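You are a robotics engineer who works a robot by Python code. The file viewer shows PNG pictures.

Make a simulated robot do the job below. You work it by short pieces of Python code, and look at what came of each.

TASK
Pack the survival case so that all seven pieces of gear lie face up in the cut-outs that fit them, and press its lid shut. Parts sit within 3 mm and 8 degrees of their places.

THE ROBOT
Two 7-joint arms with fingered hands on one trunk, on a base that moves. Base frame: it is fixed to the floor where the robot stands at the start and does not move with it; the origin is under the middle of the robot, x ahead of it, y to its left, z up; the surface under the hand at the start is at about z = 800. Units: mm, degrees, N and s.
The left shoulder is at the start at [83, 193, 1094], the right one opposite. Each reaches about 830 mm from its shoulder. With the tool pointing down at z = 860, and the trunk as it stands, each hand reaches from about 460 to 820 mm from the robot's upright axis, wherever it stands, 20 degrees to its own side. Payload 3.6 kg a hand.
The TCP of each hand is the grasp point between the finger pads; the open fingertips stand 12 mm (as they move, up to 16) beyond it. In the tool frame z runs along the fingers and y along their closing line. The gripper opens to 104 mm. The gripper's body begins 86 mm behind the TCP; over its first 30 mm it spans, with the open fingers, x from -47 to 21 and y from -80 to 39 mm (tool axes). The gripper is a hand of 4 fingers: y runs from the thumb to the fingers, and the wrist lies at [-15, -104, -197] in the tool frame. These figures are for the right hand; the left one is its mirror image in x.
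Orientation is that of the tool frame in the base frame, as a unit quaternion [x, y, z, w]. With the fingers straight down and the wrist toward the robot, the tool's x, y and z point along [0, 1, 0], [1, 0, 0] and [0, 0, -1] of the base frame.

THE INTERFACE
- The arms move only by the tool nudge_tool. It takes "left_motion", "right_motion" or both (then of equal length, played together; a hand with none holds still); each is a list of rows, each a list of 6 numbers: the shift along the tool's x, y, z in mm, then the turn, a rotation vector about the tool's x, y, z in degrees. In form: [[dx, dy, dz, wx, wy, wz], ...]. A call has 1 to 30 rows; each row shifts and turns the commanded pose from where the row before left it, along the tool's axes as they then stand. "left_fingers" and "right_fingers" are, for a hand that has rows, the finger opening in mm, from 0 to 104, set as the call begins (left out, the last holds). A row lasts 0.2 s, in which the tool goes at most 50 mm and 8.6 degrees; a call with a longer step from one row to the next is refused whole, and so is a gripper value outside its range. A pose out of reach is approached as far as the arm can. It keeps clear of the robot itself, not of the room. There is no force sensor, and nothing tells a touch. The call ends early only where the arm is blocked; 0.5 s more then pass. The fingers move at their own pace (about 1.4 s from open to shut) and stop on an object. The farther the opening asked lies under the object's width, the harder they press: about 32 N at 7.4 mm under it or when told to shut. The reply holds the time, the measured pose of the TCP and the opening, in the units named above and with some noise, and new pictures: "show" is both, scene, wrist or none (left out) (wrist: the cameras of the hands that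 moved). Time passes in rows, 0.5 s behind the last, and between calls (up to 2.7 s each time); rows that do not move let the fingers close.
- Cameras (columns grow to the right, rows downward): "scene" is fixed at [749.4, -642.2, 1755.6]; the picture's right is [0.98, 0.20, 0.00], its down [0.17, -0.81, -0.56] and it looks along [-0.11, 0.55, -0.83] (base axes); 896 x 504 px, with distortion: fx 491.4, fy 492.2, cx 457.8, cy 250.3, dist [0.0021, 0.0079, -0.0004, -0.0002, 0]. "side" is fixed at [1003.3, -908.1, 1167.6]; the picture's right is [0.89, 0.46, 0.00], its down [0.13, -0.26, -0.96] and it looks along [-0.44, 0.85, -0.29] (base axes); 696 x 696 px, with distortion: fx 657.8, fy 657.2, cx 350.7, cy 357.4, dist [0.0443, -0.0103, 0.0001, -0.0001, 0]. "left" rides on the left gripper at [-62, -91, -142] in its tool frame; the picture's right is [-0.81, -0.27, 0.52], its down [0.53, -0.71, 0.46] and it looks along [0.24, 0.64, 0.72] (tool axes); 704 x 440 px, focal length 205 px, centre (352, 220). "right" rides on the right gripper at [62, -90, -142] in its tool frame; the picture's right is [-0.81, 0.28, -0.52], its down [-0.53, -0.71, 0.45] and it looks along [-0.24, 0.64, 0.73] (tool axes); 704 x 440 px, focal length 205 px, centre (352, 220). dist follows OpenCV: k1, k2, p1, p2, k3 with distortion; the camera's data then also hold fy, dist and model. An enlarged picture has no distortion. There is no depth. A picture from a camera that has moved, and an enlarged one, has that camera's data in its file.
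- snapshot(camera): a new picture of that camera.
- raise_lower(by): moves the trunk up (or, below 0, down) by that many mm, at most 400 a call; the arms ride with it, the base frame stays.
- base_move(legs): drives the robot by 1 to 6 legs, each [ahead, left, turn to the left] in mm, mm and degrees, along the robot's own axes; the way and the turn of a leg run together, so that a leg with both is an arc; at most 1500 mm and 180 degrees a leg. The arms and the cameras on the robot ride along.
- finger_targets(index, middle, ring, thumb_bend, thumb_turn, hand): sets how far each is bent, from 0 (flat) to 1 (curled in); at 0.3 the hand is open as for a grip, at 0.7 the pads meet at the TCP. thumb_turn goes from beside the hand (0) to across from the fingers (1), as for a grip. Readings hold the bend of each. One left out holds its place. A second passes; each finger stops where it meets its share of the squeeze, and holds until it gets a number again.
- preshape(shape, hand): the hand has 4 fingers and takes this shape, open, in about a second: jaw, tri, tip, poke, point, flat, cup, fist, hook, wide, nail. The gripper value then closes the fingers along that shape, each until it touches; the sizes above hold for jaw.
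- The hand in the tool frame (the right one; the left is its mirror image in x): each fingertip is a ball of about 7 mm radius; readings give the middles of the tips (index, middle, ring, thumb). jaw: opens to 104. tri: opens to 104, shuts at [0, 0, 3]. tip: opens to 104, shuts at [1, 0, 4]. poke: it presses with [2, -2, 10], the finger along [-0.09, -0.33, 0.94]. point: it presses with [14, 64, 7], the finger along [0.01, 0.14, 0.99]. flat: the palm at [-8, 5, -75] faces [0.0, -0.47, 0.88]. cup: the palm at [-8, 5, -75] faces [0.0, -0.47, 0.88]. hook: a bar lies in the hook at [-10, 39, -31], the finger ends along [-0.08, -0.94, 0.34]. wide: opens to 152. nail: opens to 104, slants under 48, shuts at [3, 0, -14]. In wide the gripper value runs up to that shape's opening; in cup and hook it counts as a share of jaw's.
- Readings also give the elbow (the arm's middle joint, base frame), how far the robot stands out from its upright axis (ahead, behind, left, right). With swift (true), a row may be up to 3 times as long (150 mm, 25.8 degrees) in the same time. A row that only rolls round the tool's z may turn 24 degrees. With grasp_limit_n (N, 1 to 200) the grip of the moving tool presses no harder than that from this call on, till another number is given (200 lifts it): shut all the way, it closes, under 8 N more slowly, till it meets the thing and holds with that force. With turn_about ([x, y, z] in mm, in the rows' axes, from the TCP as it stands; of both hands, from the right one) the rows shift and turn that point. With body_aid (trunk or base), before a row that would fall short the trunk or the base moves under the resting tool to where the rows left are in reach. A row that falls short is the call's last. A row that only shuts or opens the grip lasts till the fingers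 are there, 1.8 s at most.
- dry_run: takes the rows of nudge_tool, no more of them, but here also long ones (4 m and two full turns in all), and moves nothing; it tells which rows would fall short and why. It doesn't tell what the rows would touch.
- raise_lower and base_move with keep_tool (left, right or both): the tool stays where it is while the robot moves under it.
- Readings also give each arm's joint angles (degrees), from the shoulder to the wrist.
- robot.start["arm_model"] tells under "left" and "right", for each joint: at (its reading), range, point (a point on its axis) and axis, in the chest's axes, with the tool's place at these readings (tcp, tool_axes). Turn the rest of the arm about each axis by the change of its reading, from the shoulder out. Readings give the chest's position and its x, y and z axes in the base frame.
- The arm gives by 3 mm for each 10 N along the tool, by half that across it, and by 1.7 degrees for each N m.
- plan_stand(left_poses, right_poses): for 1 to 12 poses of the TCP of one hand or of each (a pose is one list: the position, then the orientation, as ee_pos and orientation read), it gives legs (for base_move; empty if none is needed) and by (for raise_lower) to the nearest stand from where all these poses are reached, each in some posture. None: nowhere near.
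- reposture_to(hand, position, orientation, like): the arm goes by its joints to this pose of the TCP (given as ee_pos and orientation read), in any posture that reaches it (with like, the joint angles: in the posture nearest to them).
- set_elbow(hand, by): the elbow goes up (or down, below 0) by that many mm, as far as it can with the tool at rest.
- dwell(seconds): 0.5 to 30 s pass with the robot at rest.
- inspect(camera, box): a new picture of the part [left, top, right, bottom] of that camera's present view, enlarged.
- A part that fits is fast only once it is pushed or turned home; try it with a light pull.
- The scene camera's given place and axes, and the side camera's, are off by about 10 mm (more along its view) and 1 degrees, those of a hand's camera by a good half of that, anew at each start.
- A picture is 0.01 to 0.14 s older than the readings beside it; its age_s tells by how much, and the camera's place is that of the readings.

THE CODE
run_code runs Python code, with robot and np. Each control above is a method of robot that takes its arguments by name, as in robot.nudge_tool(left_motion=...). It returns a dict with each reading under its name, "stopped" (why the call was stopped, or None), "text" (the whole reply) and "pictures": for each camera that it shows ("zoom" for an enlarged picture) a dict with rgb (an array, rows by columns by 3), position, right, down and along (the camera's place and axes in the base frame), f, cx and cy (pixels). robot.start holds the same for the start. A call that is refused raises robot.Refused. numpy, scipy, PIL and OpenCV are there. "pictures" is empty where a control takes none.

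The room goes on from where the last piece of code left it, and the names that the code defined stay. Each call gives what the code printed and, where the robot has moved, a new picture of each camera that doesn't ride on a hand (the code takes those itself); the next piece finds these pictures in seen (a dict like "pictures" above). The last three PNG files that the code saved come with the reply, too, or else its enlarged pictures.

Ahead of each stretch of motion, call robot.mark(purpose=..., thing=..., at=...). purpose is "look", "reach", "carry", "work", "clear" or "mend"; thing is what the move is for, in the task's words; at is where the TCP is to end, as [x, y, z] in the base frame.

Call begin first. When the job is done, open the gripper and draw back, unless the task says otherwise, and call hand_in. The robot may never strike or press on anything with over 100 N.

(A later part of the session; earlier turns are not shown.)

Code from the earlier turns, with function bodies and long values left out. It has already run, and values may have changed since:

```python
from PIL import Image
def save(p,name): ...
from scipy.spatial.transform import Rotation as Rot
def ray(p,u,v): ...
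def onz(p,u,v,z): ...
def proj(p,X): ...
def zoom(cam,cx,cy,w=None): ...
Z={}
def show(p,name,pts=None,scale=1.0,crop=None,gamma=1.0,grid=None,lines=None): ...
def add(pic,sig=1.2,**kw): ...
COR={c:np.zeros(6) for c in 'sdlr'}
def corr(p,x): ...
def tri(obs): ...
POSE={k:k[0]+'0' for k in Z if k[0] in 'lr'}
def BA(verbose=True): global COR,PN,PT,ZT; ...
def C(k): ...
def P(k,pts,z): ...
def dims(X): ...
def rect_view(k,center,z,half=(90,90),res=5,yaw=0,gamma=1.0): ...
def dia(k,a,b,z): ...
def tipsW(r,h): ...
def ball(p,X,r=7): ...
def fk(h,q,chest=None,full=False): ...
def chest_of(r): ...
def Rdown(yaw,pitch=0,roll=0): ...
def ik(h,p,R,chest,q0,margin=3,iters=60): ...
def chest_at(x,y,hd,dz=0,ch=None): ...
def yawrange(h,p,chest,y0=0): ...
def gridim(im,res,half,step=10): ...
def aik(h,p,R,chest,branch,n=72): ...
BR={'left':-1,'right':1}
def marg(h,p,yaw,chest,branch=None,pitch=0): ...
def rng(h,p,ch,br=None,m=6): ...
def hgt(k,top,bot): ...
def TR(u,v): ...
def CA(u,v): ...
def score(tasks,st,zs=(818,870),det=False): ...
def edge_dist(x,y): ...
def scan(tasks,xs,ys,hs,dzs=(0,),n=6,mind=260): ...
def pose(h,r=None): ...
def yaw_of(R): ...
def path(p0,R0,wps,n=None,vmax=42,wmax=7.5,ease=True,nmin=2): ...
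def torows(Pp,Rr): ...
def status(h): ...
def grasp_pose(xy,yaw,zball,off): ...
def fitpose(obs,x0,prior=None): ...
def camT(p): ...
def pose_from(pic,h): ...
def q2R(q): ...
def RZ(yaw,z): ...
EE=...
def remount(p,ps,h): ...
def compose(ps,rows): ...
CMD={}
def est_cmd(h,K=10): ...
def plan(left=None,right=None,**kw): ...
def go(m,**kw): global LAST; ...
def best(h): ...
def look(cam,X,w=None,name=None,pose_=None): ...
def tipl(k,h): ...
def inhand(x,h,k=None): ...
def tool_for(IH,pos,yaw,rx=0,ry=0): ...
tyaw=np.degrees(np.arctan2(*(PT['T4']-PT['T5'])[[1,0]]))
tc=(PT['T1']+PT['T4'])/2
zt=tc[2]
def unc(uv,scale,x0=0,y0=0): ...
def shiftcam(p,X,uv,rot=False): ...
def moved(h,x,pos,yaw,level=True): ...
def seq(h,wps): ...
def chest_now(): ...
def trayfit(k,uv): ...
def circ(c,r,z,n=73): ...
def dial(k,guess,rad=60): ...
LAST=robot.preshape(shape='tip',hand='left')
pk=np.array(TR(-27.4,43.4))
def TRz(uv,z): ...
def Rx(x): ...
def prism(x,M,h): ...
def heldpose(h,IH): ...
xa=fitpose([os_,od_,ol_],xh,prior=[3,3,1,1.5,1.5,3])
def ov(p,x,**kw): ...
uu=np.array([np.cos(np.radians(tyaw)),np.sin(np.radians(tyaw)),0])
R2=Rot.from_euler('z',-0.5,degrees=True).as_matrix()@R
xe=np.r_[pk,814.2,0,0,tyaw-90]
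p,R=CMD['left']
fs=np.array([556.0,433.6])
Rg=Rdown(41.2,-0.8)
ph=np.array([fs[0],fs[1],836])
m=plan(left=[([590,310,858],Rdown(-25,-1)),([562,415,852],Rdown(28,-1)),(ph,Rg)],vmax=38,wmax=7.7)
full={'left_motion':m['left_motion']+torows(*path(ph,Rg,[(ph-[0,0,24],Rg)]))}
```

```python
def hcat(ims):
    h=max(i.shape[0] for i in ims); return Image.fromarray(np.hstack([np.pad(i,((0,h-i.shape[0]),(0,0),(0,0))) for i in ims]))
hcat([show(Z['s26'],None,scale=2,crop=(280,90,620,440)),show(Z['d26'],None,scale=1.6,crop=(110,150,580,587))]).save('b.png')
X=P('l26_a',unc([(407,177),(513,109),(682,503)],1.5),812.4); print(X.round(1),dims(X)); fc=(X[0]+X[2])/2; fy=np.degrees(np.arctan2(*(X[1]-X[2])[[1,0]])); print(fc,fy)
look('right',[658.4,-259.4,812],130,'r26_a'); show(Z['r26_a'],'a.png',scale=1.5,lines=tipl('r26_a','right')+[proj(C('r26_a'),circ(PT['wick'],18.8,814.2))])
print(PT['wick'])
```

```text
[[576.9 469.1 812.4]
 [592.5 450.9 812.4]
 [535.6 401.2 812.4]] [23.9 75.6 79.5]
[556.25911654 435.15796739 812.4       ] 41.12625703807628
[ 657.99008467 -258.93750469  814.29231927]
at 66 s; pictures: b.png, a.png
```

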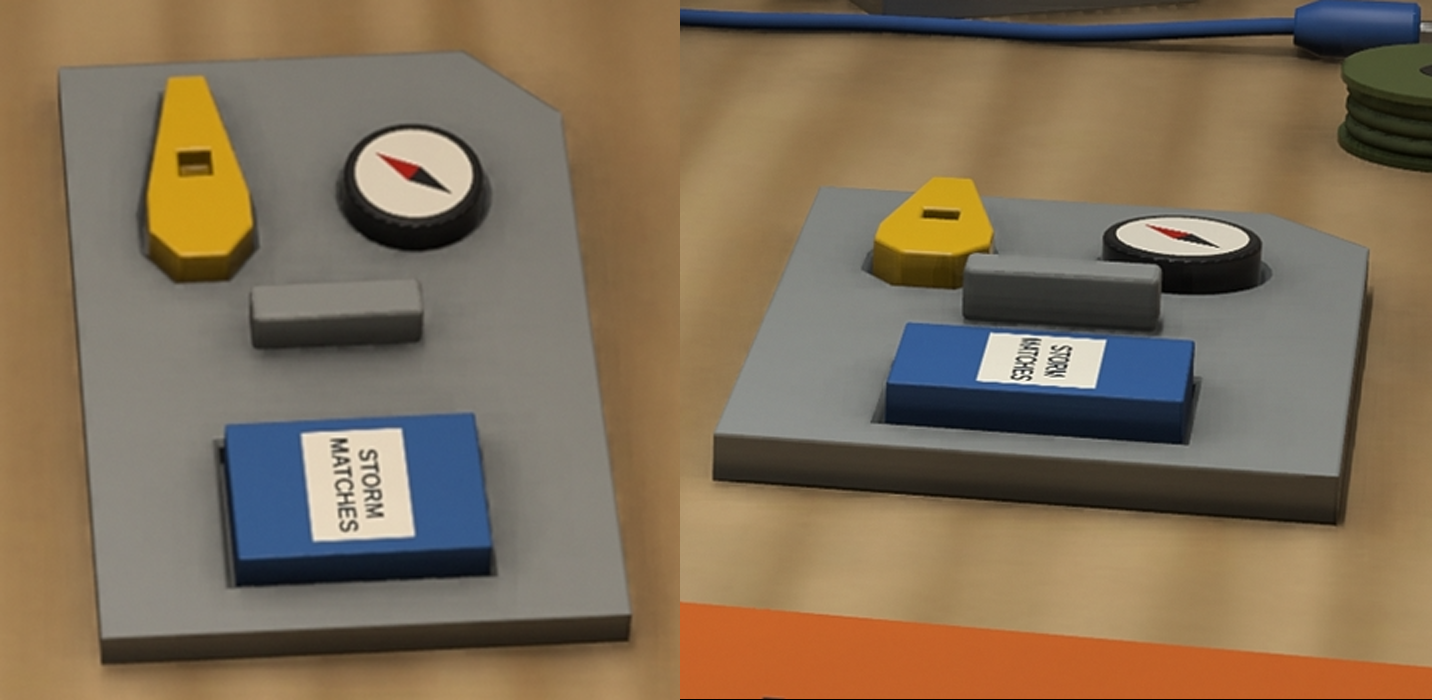

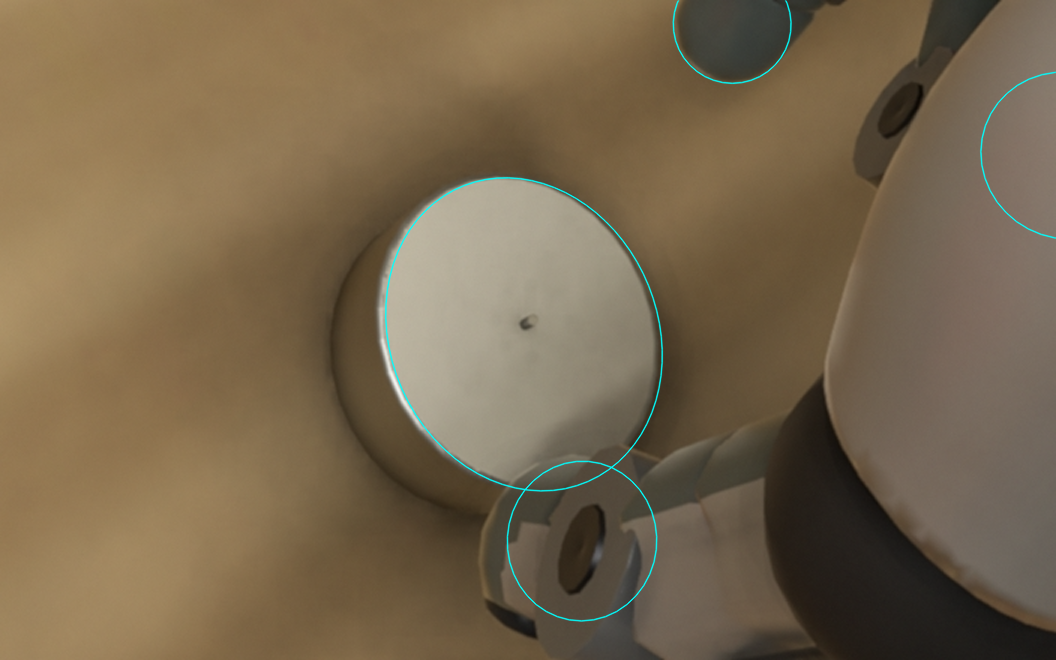

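```python
Rl=Rdown(fy,-0.9); pl_=np.array([fc[0],fc[1]-0.4,808.5])-Rl@np.array([0.4,-0.6,3.6])
te=P('r26_a',unc([(525,324)],1.5),814.3)[0]; print(te)
Rr=Rdown(-45,-1.3); pr_=np.array([te[0],te[1],808.6])-Rr@np.array([0.4,-0.7,3.8]); print(pl_,pr_)
robot.mark(purpose="reach",thing="fire steel and tealight",at=pl_.round().tolist())
go(plan(left=[(pl_+[0,0,7],Rl),(pl_,Rl)],right=[(pr_+[0,0,10],Rr),(pr_,Rr)],vmax=10))
look('left',[556,434,812],190,'l27_a'); look('right',[658.4,-259.4,812],130,'r27_a')
show(Z['l27_a'],'a.png',scale=1.5,lines=tipl('l27_a','left')); show(Z['r27_a'],'b.png',scale=1.5,lines=tipl('r27_a','right'))
look('side',[556,434,812],116,'d27l'); look('side',[658,-259,815],116,'d27r')
hcat([show(Z['d27l'],None,scale=2,crop=(170,200,530,450),gamma=0.6),show(Z['d27r'],None,scale=1.5,crop=(120,120,580,520),gamma=0.6)]).save('c.png')
```

```text
[ 658.5157426  -258.44778181  814.3       ]
[556.93151201 434.8140545  812.10898027] [ 658.66678623 -259.16451088  812.41490305]
t 67.6 stopped None rows [5, 5]
left pos [558.4 435.  811.2] err [ 1.5  0.2 -0.9] rot err [-0.21  0.13 -0.16] yaw 41.0 open 90.5 
  tips [[-0.2, 50.8, 4.1], [9.0, -4.2, -46.9], [25.6, -6.5, -55.8], [-0.1, -52.2, 2.5]] q [130.2, 52.0, -117.0, 130.6, 47.3, -91.9, 125.3] elbow [388.6, 636.9, 1108.8]
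right pos [ 658.4 -259.1  811.4] err [-0.3  0.1 -1. ] rot err [0.31 0.3  0.13] yaw -44.9 open 48.5 
  tips [[0.6, 31.4, 4.4], [-8.9, -3.9, -46.6], [-25.8, -6.8, -54.9], [0.1, -33.0, 3.0]] q [81.1, 68.2, -50.7, 92.1, -139.3, 74.2, -111.3] elbow [292.8, -255.3, 1016.3]
at 68 s; pictures: scene, side, a.png, b.png, c.png
```

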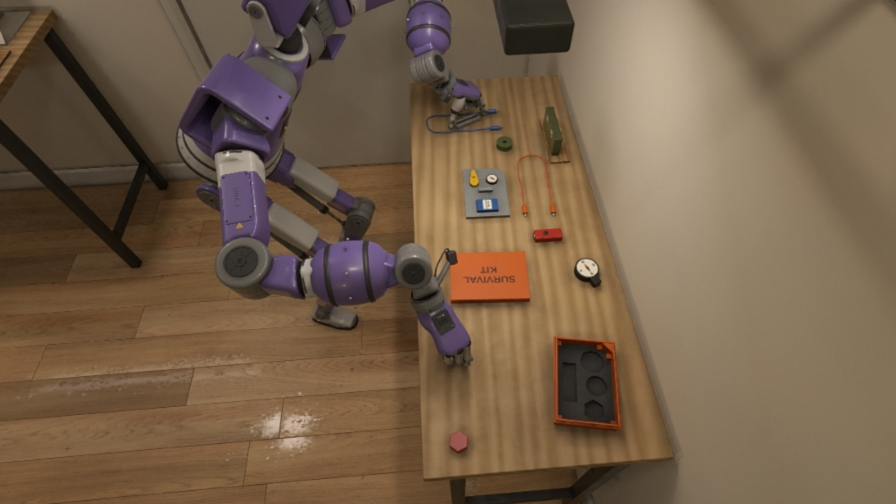

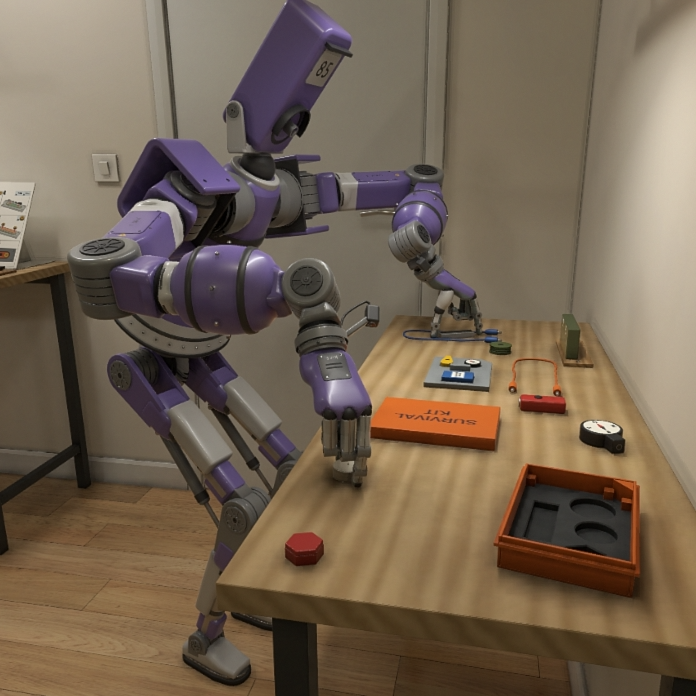

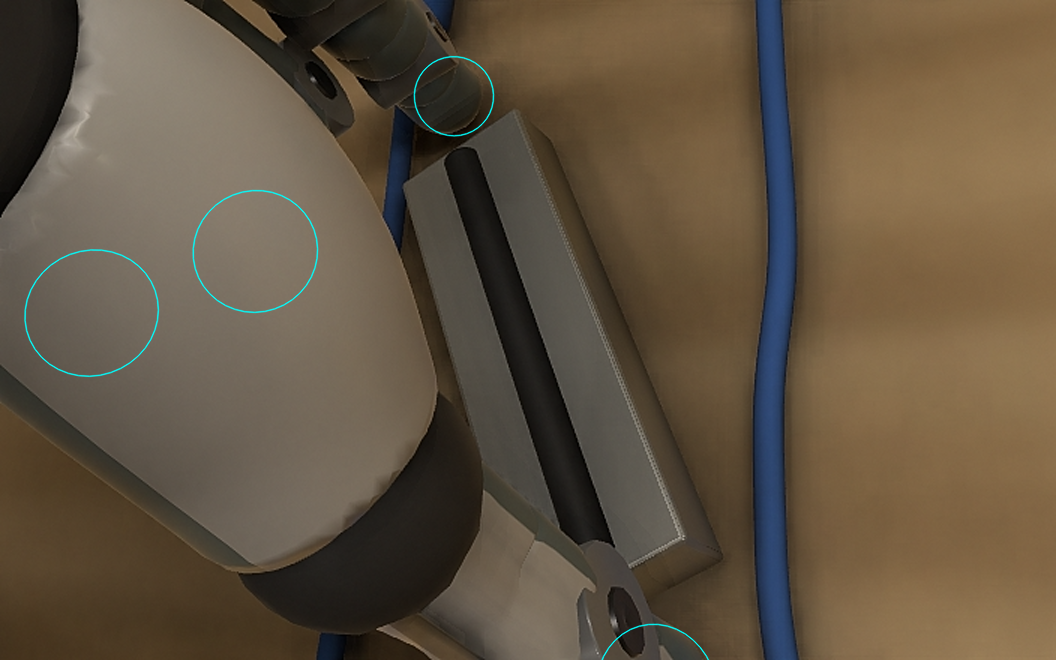

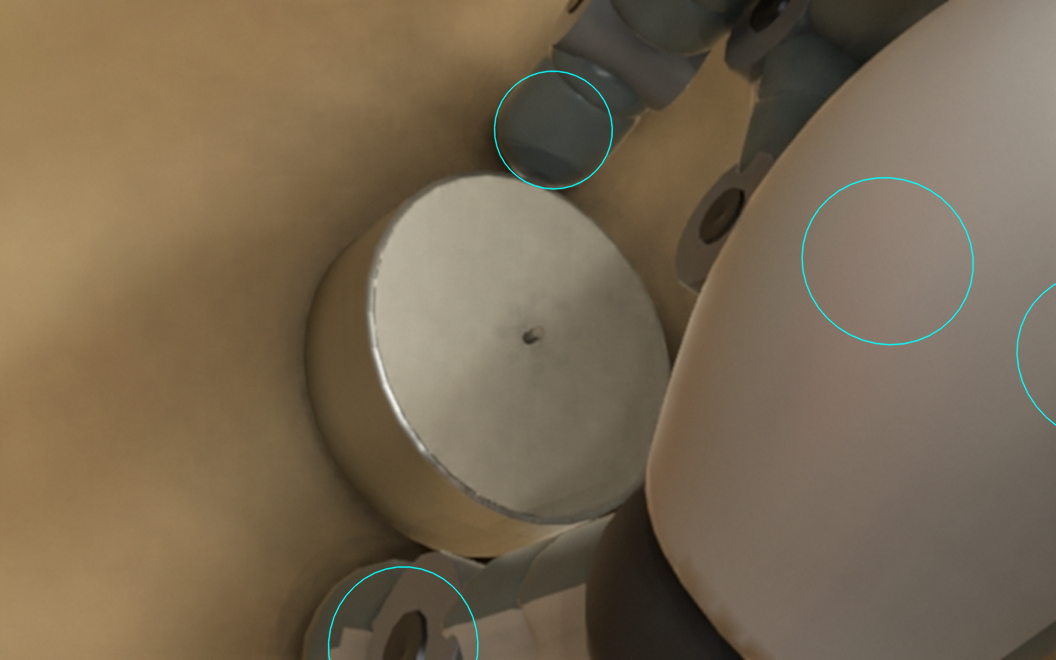

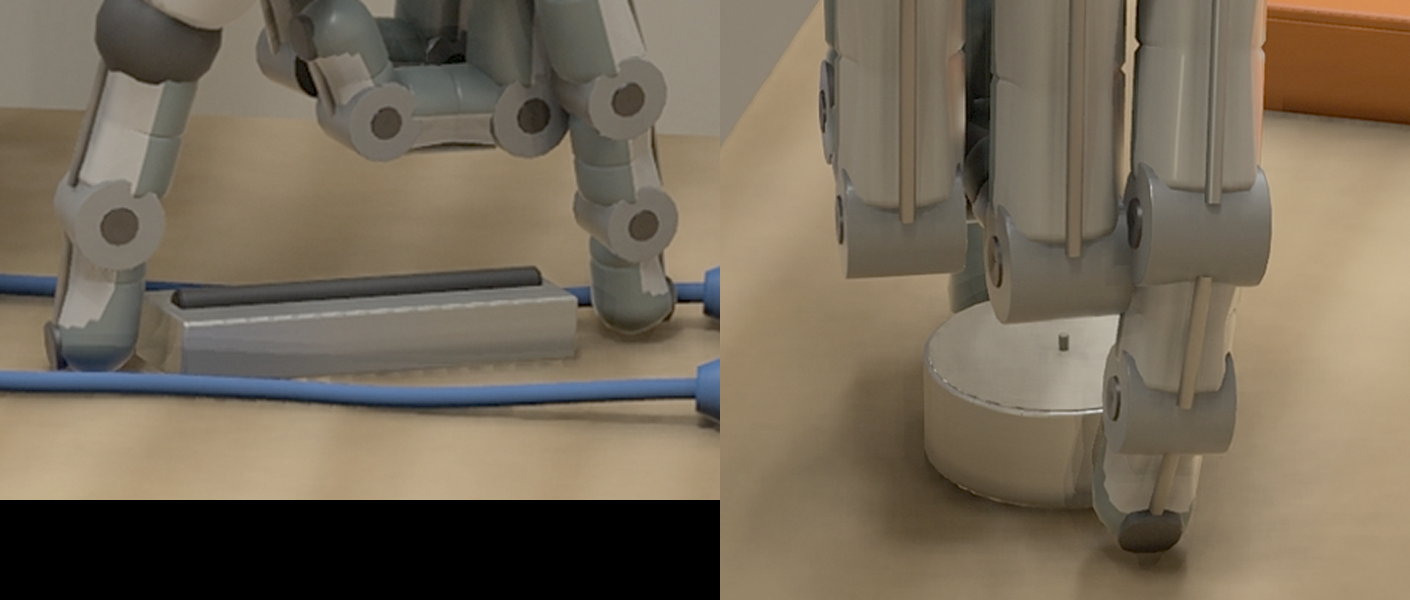

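```python
te=P('r27_a',unc([(528,339)],1.5),814.3)[0]; IHr=inhand(np.r_[te,0,0,0],'right','r27_a'); print(IHr[0])
X=P('l27_a',unc([(402,186),(516,109),(686,540)],1.5),812.4); fc=(X[0]+X[2])/2; fy=np.degrees(np.arctan2(*(X[1]-X[2])[[1,0]])); IHl=inhand(np.r_[fc,0,0,fy],'left','l27_a'); print(IHl[0],fy,dims(X))
if abs(IHr[0][0]-0.4)<1.6:
    go({'left_motion':[[0]*6],'right_motion':[[0]*6]},left_fingers=0,right_fingers=0,grasp_limit_n=4.5)
    robot.mark(purpose="carry",thing="fire steel and tealight",at=CA(-28,0)+[824])
    mm={}
    for h in ['left','right']:
        p0,R0=CMD[h]; mm[h+'_motion']=torows(*path(p0,R0,[(p0+[0,0,24],R0)],n=3,ease=False))
    go(mm)
    look('left',LAST['left_ee_pos'],190,'l28_a'); look('right',LAST['right_ee_pos'],130,'r28_a')
    show(Z['l28_a'],'a.png',scale=1.5,gamma=0.8); show(Z['r28_a'],'b.png',scale=1.5,gamma=0.8)
    look('side',LAST['left_ee_pos'],116,'d28l'); look('side',LAST['right_ee_pos'],116,'d28r')
    hcat([show(Z['d28l'],None,scale=2,crop=(170,200,530,450),gamma=0.6),show(Z['d28r'],None,scale=1.5,crop=(120,120,580,520),gamma=0.6)]).save('c.png')
```

```text
[-0.71162176 -0.24219022 -2.39813891]
[ 0.34281293 -2.23186146 -0.77617488] 41.10917607739678 [23.8 75.4 79.1]
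t 69.1 stopped None rows [1, 1]
left pos [558.1 435.2 811.1] err [ 1.2  0.4 -1. ] rot err [-0.36  0.07 -0.16] yaw 41.0 open 71.6 
  tips [[0.0, 42.6, 3.8], [8.8, -4.3, -50.8], [25.9, -6.9, -59.0], [0.3, -44.0, 2.9]] q [130.2, 52.1, -117.0, 130.6, 47.3, -91.8, 125.2] elbow [388.6, 636.9, 1108.8]
right pos [ 658.1 -258.7  811.4] err [-0.6  0.5 -1. ] rot err [0.31 0.3  0.13] yaw -44.9 open 33.7 
  tips [[1.0, 22.0, 3.9], [-9.2, -3.4, -53.3], [-24.9, -6.4, -61.0], [-0.4, -27.2, 2.7]] q [81.1, 68.2, -50.7, 92.2, -139.3, 74.2, -111.3] elbow [292.8, -255.3, 1016.3]
t 70.2 stopped None rows [3, 3]
left pos [557.9 436.2 835.6] err [ 1.   1.4 -0.5] rot err [-0.32  0.18 -0.16] yaw 41.0 open 70.4 
  tips [[0.0, 42.6, 3.8], [8.6, -3.1, -55.8], [25.3, -6.2, -63.2], [0.3, -44.0, 2.9]] q [132.7, 53.1, -114.5, 131.8, 50.8, -93.6, 123.1] elbow [382.9, 641.8, 1114.4]
right pos [ 658.5 -259.   836.6] err [-0.2  0.2  0.2] rot err [0.2  0.25 0.13] yaw -44.9 open 33.1 
  tips [[1.0, 22.0, 3.9], [-9.2, -3.1, -56.5], [-25.1, -5.4, -63.2], [0.1, -26.4, 3.3]] q [83.2, 68.9, -49.7, 93.2, -137.7, 76.8, -112.9] elbow [288.3, -263.9, 1022.7]
at 70 s; pictures: scene, side, a.png, b.png, c.png
```

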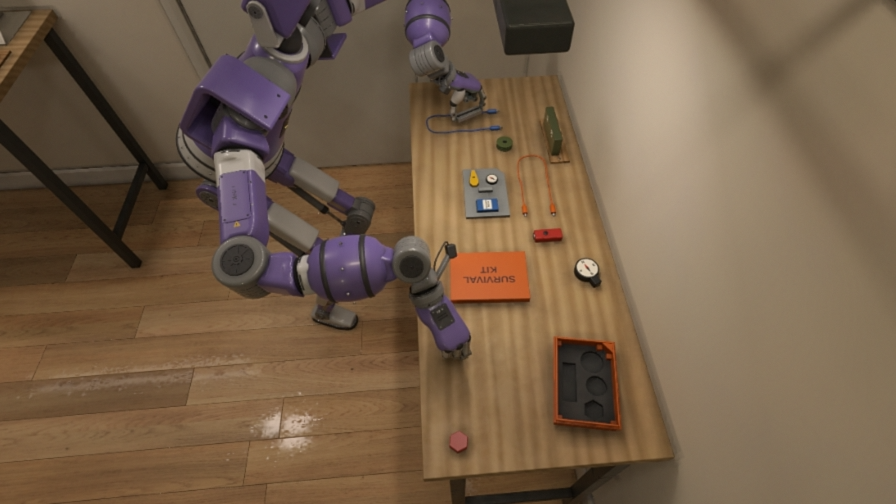

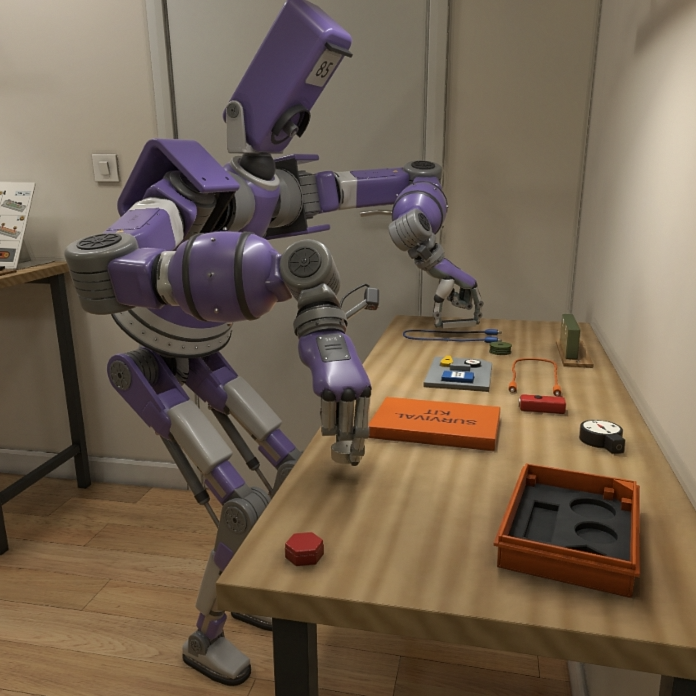

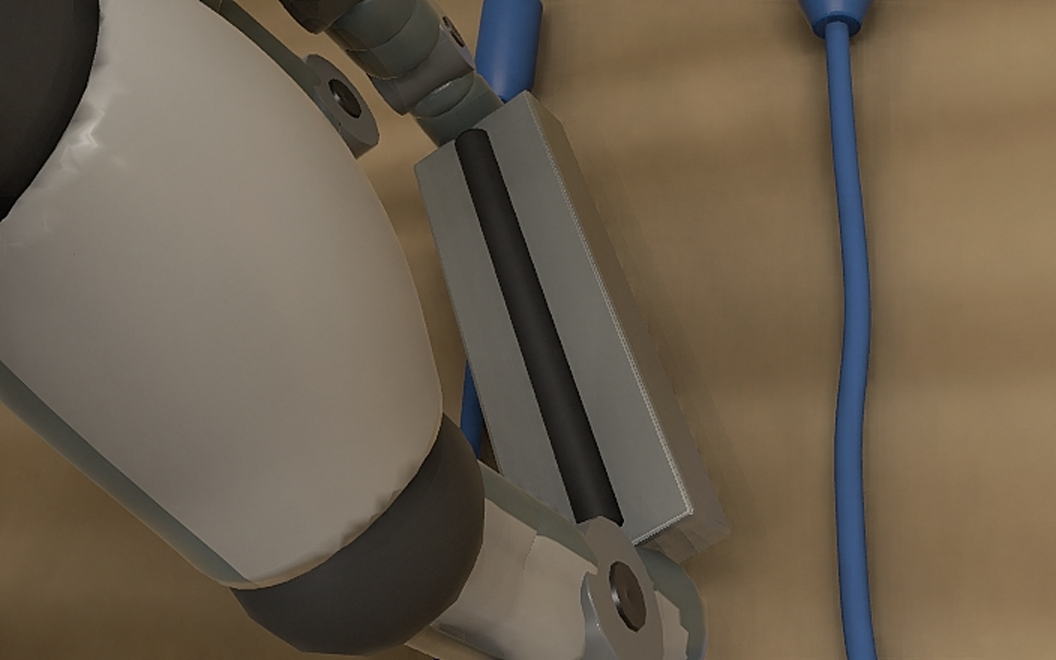

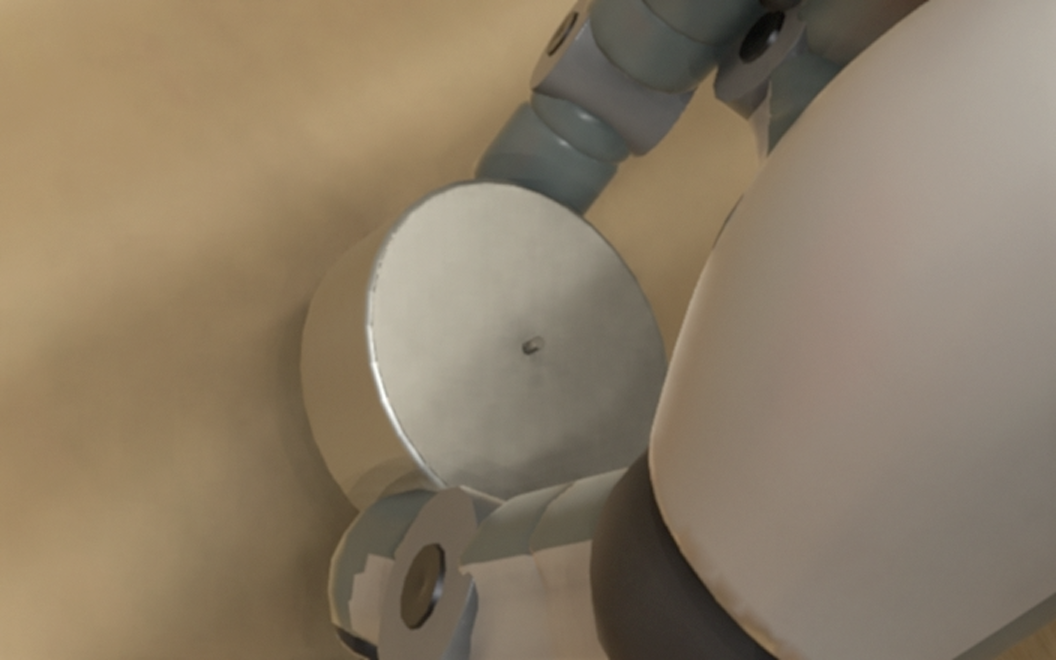

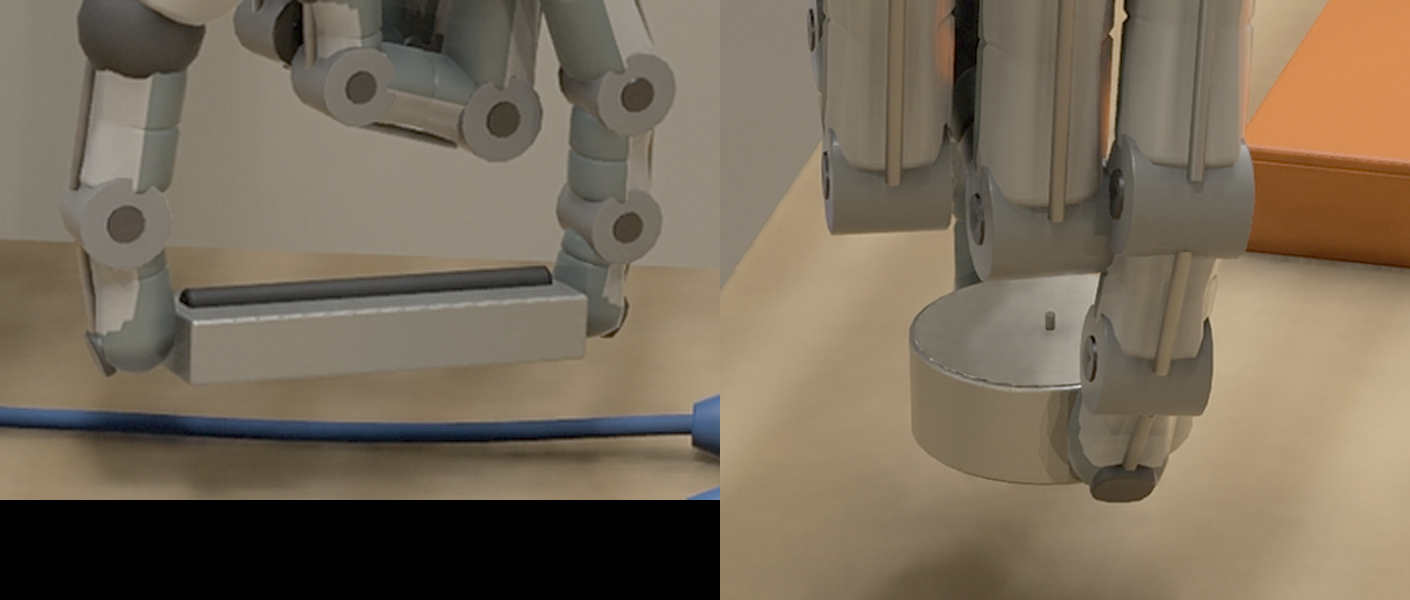

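```python
T2=[('left',CA(-28,0),[-85]),('left',(674,361),[0,30]),('left',CA(17,46),[-43]),('left',TR(0,0),[-76]),('left',CA(0,0),[-85]),('left',(699,-68),[-77.6]),('left',CA(0,0),[5]),('right',CA(23,-3),[-58]),('right',(701,-431),[6.7,-53.3]),('right',CA(17,-51),[5])]
scan(T2,range(240,380,20),range(-400,-100,20),[-20,-15,-10,-5,0,5,10],[0],n=14,mind=250)
for st in [(290,-220,0),(300,-260,0),(280,-240,-5)]:
    ch=chest_at(*st); print(st,score(T2,st,det=True),rng('right',[701,-431,815],ch),'|',rng('left',[674,361,815],ch))
```

```text
[  12.  280. -120.  -10.    0.] 254 [36. 27. 45. 21. 21. 12. 27. 24. 13. 35.]
[  11.  280. -140.  -10.    0.] 260 [39. 32. 48. 24. 27. 11. 31. 21. 12. 37.]
[   8.  280. -180.   -5.    0.] 270 [37. 40. 46. 32. 23. 15. 30. 24.  8. 43.]
[   8.  280. -140.   -5.    0.] 260 [30. 31. 40. 25. 13. 15. 23. 29.  8. 39.]
[   8.  280. -160.   -5.    0.] 265 [33. 36. 43. 28. 19. 15. 27. 27.  8. 41.]
[   7.  280. -240.    0.    0.] 287 [37. 49. 47. 36. 22. 21. 33. 22.  7. 42.]
[   6.  280. -280.    5.    0.] 297 [32. 54. 43. 35. 13. 27. 32. 22.  6. 40.]
[   6.  280. -220.    0.    0.] 281 [34. 49. 44. 39. 18. 20. 30. 25.  6. 41.]
[   5.  280. -200.    0.    0.] 276 [31. 45. 41. 37. 14. 19. 26. 27.  5. 43.]
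[   5.  300. -340.   10.    0.] 294 [36. 53. 46. 29. 20. 32. 36. 21.  5. 37.]
[   5.  300. -200.   -5.    0.] 256 [43. 43. 52. 32. 37. 12. 36. 23.  5. 42.]
[   4.  280. -260.    5.    0.] 292 [30. 54. 41. 36.  9. 26. 29. 25.  4. 39.]
[   4.  320. -360.   10.    0.] 280 [43. 50. 51. 28. 33. 30. 42. 17.  4. 36.]
[   4.  300. -260.    0.    0.] 273 [44. 47. 52. 30. 36. 18. 38. 21.  4. 39.]

(290, -220, 0) [36. 47. 45. 39. 25. 18. 31. 25.  4. 40.] -180..-60,40..40,60..170 | -180..-140,-100..170
(300, -260, 0) [44. 47. 52. 30. 36. 18. 38. 21.  4. 39.] -180..-60,50..170 | -180..-170,-60..170
(280, -240, -5) [ 45.  46.  55.  29.  33.  18.  41. -99.  11.  44.] -180..-30,20..40,60..170 | -180..-160,-70..170
at 70 s; pictures: none, as the robot has not moved
```

```python
def sols(h,p,yaw,ch,step=2,pitch=0):
    o=aik(h,np.array(p,float),Rdown(yaw,pitch),ch,BR[h],72)
    if o is None: print('  out of reach'); return
    Q,mg,El=o; i=np.where((Q[:,1]<110)&(Q[:,1]>-23)&(El[:,2]>930)&(Q[:,0]>0))[0]
    for j in i[::step]:
        if mg[j]>-8: print('  ',Q[j].round(0),El[j].round(0),round(mg[j]))
for st in [(280,-200,-5)]:
    ch=chest_at(*st); print(st,score(T2,st,det=True))
    for y in (-113.3,-53.3,6.7,66.7):
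        print('hex yaw',y); sols('right',[701,-431,830],y,ch,3)
    print('hex place'); sols('right',CA(17,-51)+[830],5,ch,3)
    print('tea place'); sols('right',CA(23,-3)+[830],-60,ch,3)
```

```text
(280, -200, -5) [ 40.  45.  49.  33.  27.  16.  34. -99.   9.  44.]
hex yaw -113.3
   [ 160.    9. -153.  110.  -62.   70.   -7.] [ 608. -455. 1258.] -6
   [ 153.   19. -142.  110.  -71.   81.   -2.] [ 611. -505. 1225.] 5
   [ 144.   27. -130.  110.  -79.   94.    1.] [ 611. -544. 1181.] 17
   [ 133.   33. -115.  110.  -87.  106.    3.] [ 607. -572. 1128.] 9
   [119.  37. -97. 110. -95. 119.   2.] [ 599. -584. 1071.] -4
hex yaw -53.3
   [ 161.   23. -149.  134. -113.   69.  -26.] [ 582. -531. 1254.] -2
   [ 152.   34. -138.  134. -116.   82.  -32.] [ 578. -579. 1205.] 9
   [ 139.   43. -123.  134. -121.   95.  -39.] [ 570. -614. 1147.] 10
   [ 122.   48. -103.  134. -127.  106.  -47.] [ 557. -632. 1082.] 9
   [ 102.   49.  -81.  134. -136.  117.  -57.] [ 541. -632. 1015.] -2
hex yaw 6.7
   [ 151.   65. -138.  139. -139.   53. -101.] [ 464. -686. 1144.] 5
   [ 118.   72. -100.  139. -137.   63. -113.] [ 444. -697. 1078.] 5
   [  77.   69.  -55.  139. -136.   73. -124.] [ 427. -690. 1009.] 5
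   [  56.   59.  -30.  139. -138.   83. -135.] [ 416. -666.  944.] 5
hex yaw 66.7
   [ 159.   62. -148.  118.  -57.   30.  133.] [ 466. -680. 1166.] -1
   [ 136.   71. -118.  118.  -72.   42.  143.] [ 448. -695. 1108.] 26
   [ 96.  72. -71. 118. -81.  55. 147.] [ 435. -696. 1046.] 25
   [ 68.  65. -37. 118. -89.  68. 148.] [ 429. -681.  985.] 24
   [152. -23. 138. 118.  96.  81.  21.] [ 624. -320. 1217.] 0
   [160. -13. 149. 118.  89.  68.  20.] [ 613. -368. 1257.] -2
hex place
   [ 150.    5. -155.   79.  -87.   18. -111.] [ 635. -441. 1210.] -8
   [ 145.   13. -142.   79.  -97.   28. -112.] [ 636. -478. 1186.] 5
   [ 138.   20. -128.   79. -105.   38. -115.] [ 635. -508. 1154.] 19
   [ 129.   24. -113.   79. -113.   47. -120.] [ 632. -529. 1115.] 34
   [ 120.   27.  -97.   79. -121.   56. -126.] [ 627. -539. 1073.] 43
   [ 109.   27.  -81.   79. -129.   64. -133.] [ 621. -538. 1029.] 35
   [ 100.   24.  -65.   79. -137.   71. -140.] [ 614. -525.  988.] 27
   [  91.   19.  -50.   79. -146.   77. -148.] [ 607. -502.  951.] 18
tea place
   [ 136.  -14. -146.   47.  -74.   71.  -69.] [ 651. -332. 1137.] 1
   [ 132.  -10. -132.   47.  -88.   77.  -68.] [ 656. -350. 1123.] 13
   [ 128.   -7. -119.   47. -101.   83.  -69.] [ 659. -364. 1104.] 16
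   [ 122.   -4. -106.   47. -115.   89.  -71.] [ 660. -374. 1082.] 19
   [ 117.   -4.  -92.   47. -129.   95.  -74.] [ 658. -377. 1058.] 19
   [ 111.   -4.  -79.   47. -143.   99.  -79.] [ 654. -375. 1034.] 16
   [ 106.   -6.  -65.   47. -158.  102.  -84.] [ 649. -367. 1013.] 6
   [  93.  -17.  -26.   47.  157.  102. -102.] [ 624. -317.  971.] 6
   [  91.  -23.  -13.   47.  142.   99. -108.] [ 615. -295.  968.] 0
at 70 s; pictures: none, as the robot has not moved
```

```python
print(score(T2,(275,-180,-5),det=True))
pl0,Rl0=CMD['left']; pr0,Rr0=CMD['right']
Rz=lambda a: Rot.from_euler('z',a,degrees=True).as_matrix()
m=plan(left=[(pl0+[3,8,30],Rz(-20)@Rl0),([578,470,885],Rz(-86)@Rl0)],right=[(pr0+[25,0,32],Rz(-3)@Rr0),([775,-264,885],Rz(-11)@Rr0)],wmax=7.7)
print(robot.dry_run(**m)['text'].split('\n')[0])
go(m)
x,y,hd=LAST['robot x, y, heading']; d=Rz(-hd)@np.array([275-x,-180-y,0]); print(x,y,hd,d)
print(LAST['left_opening'],LAST['right_opening'])
```

```text
[36. 41. 45. 33. 20. 16. 30. 23.  9. 42.]
every row is in reach
t 73.8 stopped None rows [12, 12]
left pos [578.7 469.7 883.6] err [ 0.7 -0.3 -1.4] rot err [-0.24 -0.23 -0.21] yaw -45.1 open 72.2 
  tips [[0.0, 42.6, 3.8], [8.6, -3.1, -55.8], [25.5, -4.7, -64.1], [-1.3, -44.1, 2.8]] q [148.3, 77.4, -120.4, 116.1, 99.1, -44.7, -11.2] elbow [266.6, 707.6, 1115.9]
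right pos [ 775.6 -263.5  885.7] err [0.6 0.5 0.7] rot err [-0.1  -0.11  0.19] yaw -55.8 open 31.5 
  tips [[0.8, 21.8, 3.5], [-9.2, -3.1, -56.5], [-25.1, -5.4, -63.2], [-1.2, -26.0, 3.0]] q [106.8, 43.4, -55.4, 53.2, -146.6, 80.7, -120.7] elbow [411.3, -173.6, 1039.0]
94.4 215.2 0.2 [ 179.21939428 -395.82800395    0.        ]
72.2 31.5
at 74 s; pictures: scene, side
```

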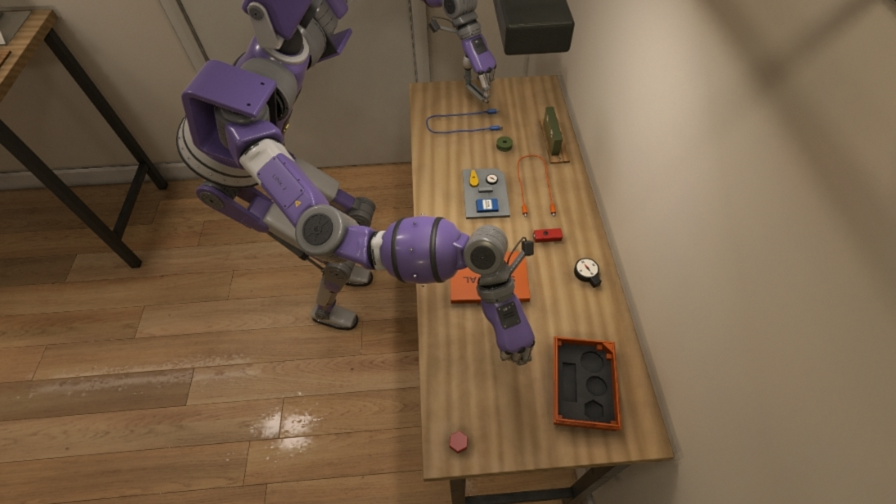

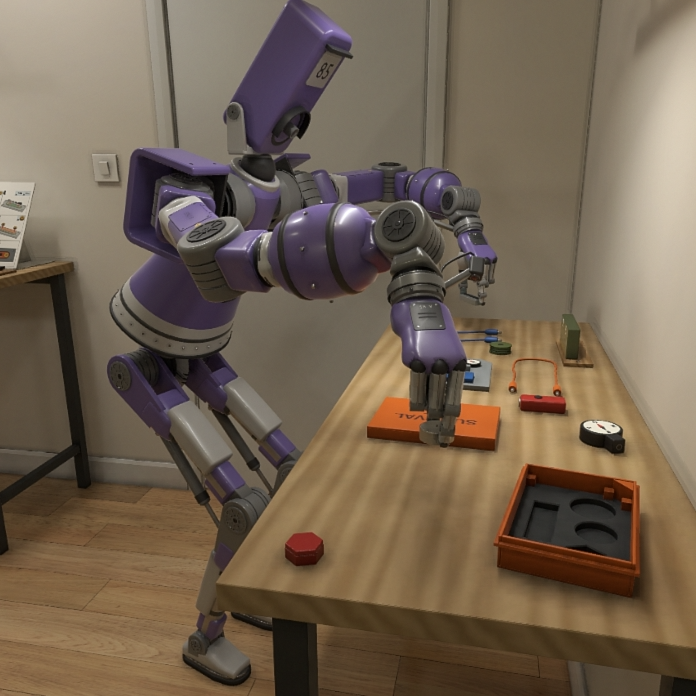

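```python
look('right',LAST['right_ee_pos'],130,'r29_a'); look('left',LAST['left_ee_pos'],190,'l29_a')
def toolpix(k,uv,z):
    pt,Rt=EE[POSE[k]]; o,d=ray(C(k),*uv); o=Rt.T@(o-pt); d=Rt.T@d; return (o+d*(z-o[2])/d[2]).round(2)
print(toolpix('r28_a',unc((528,349),1.5),-2.4))
hcat([show(Z['r28_a'],None),show(Z['r29_a'],None)]).save('a.png'); hcat([show(Z['l28_a'],None),show(Z['l29_a'],None)]).save('b.png')
for k in ['r28_a','r29_a','l28_a','l29_a']: print(k,Z[k]['cx'],Z[k]['cy'])
S=corr(seen['scene'],COR['s']); D=corr(seen['side'],COR['d'])
print('knee',tri([(S,338,279),(D,237,519)]).round(0),'hip',tri([(S,208,195),(D,121,374)]).round(0),'toe',tri([(S,356,322),(D,248,668)]).round(0))
```

```text
[-1.3  -2.14 -2.4 ]
r28_a 292.4 6.1
r29_a 303.3 6.1
l28_a 355.7 92.4
l29_a 344.6 107.2
knee [231.  48. 467.] hip [-121.  109.  711.] toe [187. 109.  30.]
at 74 s; pictures: a.png, b.png
```

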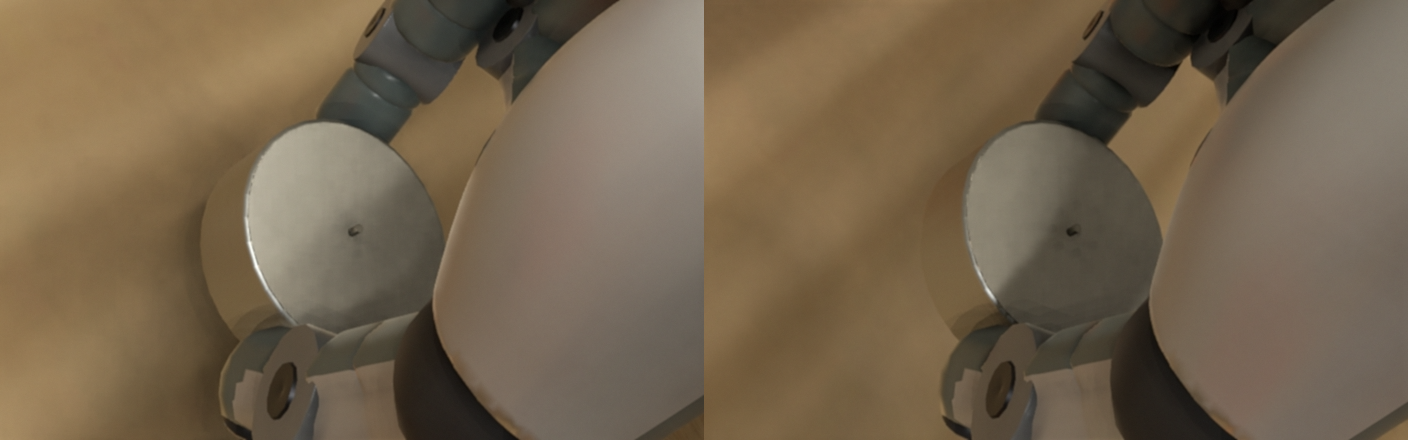

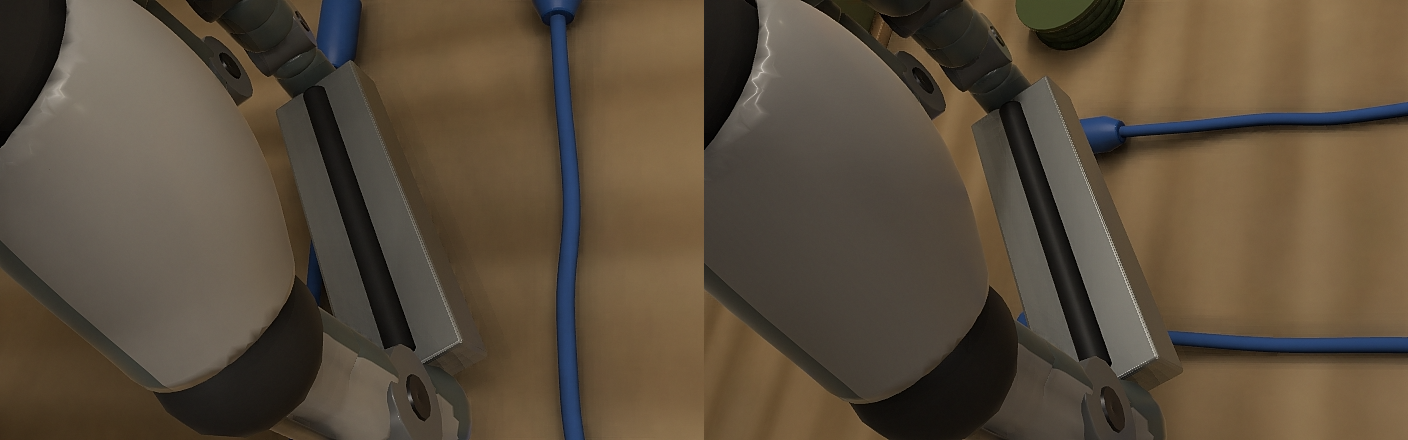

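```python
robot.mark(purpose="carry",thing="fire steel and tealight",at=[round(v) for v in CA(23,-3)]+[824])
LAST=robot.base_move(legs=[[179.2,-395.8,-5.2]],keep_tool='right'); print(LAST['text'])
look('right',LAST['right_ee_pos'],130,'r30_a'); show(Z['r30_a'],'a.png'); print(Z['r30_a']['cx'],Z['r30_a']['cy'])
```

```text
time_s: 83.1
left_ee_pos: [759.4, 20.9, 883.4]
left_orientation: [0.939, 0.344, 0.003, 0.008]
left_opening: 73.0
left_shape: tip
left_bend: [0.42, 0.99, 1.0, 0.42, 0.99]
left_fingertips: [[0.0, 42.6, 3.8], [8.6, -3.1, -55.8], [25.5, -4.7, -64.1], [-1.3, -44.1, 2.8]]
left_joint angles: [144.9, 77.4, -117.9, 115.9, 98.4, -44.7, -11.1]
left_elbow: [469.3, 283.0, 1118.8]
right_ee_pos: [778.2, -263.9, 885.1]
right_orientation: [0.955, 0.295, 0.003, 0.012]
right_opening: 31.5
right_shape: tip
right_bend: [0.58, 0.99, 1.0, 0.57, 1.0]
right_fingertips: [[0.8, 21.8, 3.5], [-9.2, -3.1, -56.5], [-25.1, -5.4, -63.2], [0.0, -25.9, 2.2]]
right_joint angles: [121.4, 13.7, -91.1, 99.0, -120.1, 115.6, -50.0]
right_elbow: [631.9, -462.1, 1088.7]
trunk travel left (down, up): [-327.0, 210.0]
robot x, y, heading: [258.7, -191.7, -4.6]
stands out: [565.0, 279.0, 561.0, 289.0]
chest position: [321.9, -198.4, 1105.4]
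chest axes: [[0.8369, -0.0686, -0.5431], [0.0816, 0.9967, -0.0003], [0.5413, -0.0441, 0.8397]]
314.4 10.7
at 83 s; pictures: scene, side, a.png
```

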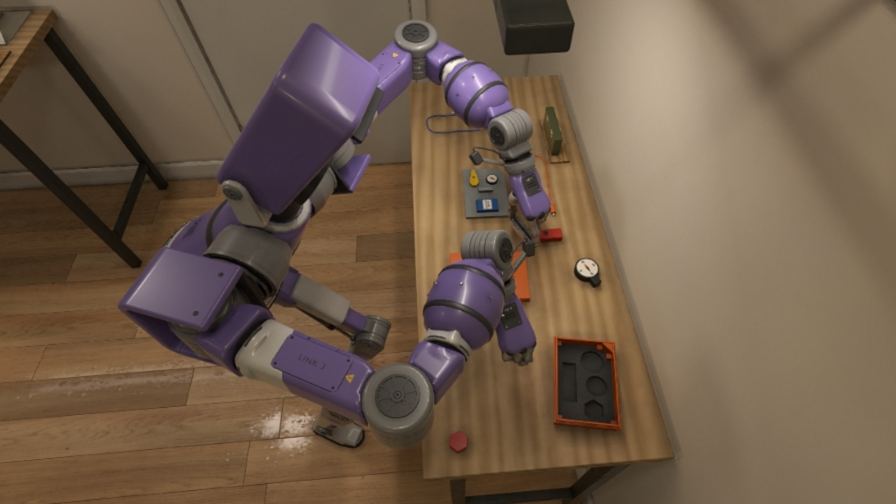

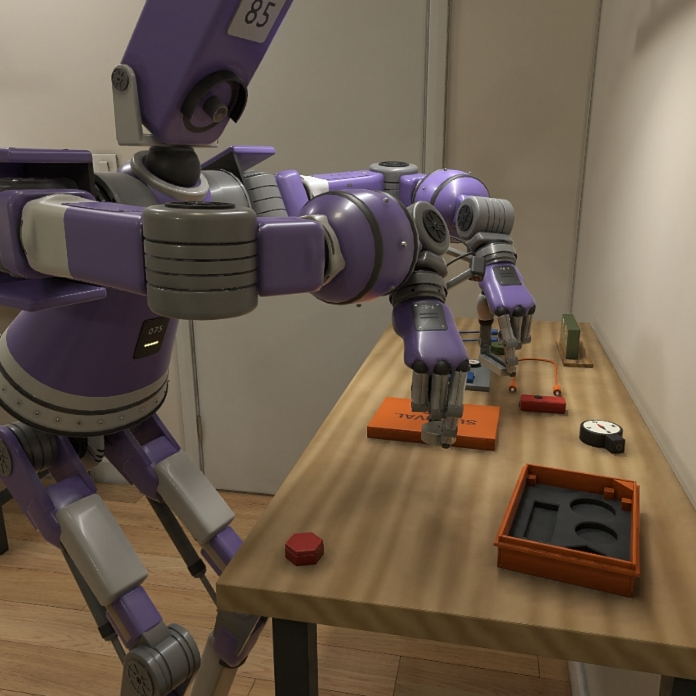

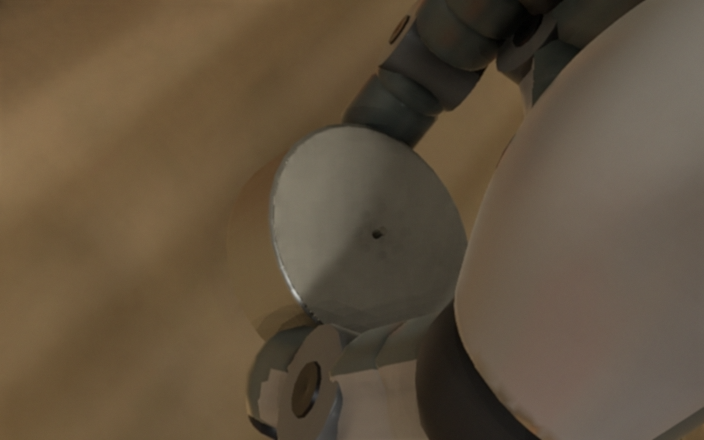

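```python
est_cmd('left',8); est_cmd('right',8)
zf=np.mean([PT[n][2] for n in PT if n[0]=='F' and len(n)==2]); print('foam',zf,'tri top',PT['K1'][2])
Z['s31']=zoom('scene',587,383,170); Z['d31']=zoom('side',570,530,160)
cyaw=np.degrees(np.arctan2(*(PT['F1']-PT['F4'])[[1,0]]))-90; print(cyaw)
cc=np.array([921.5,-274.5])
hcat([rect_view('s31',cc,zf,(62,88),6,cyaw,0.5),rect_view('d31',cc,zf,(62,88),6,cyaw,0.5)]).save('a.png')
```

```text
left cmd [760.64  21.36 884.96] cmd-meas [ 1.24  0.46  1.56 -0.03 -0.04 -0.04] rms 0.23
right cmd [ 777.38 -264.9   885.48] cmd-meas [-0.82 -1.    0.38 -0.01  0.09 -0.09] rms 0.25
foam 812.2009461297617 tri top 832.8905476778036
4.941182817749123
at 83 s; pictures: scene, side, a.png
```

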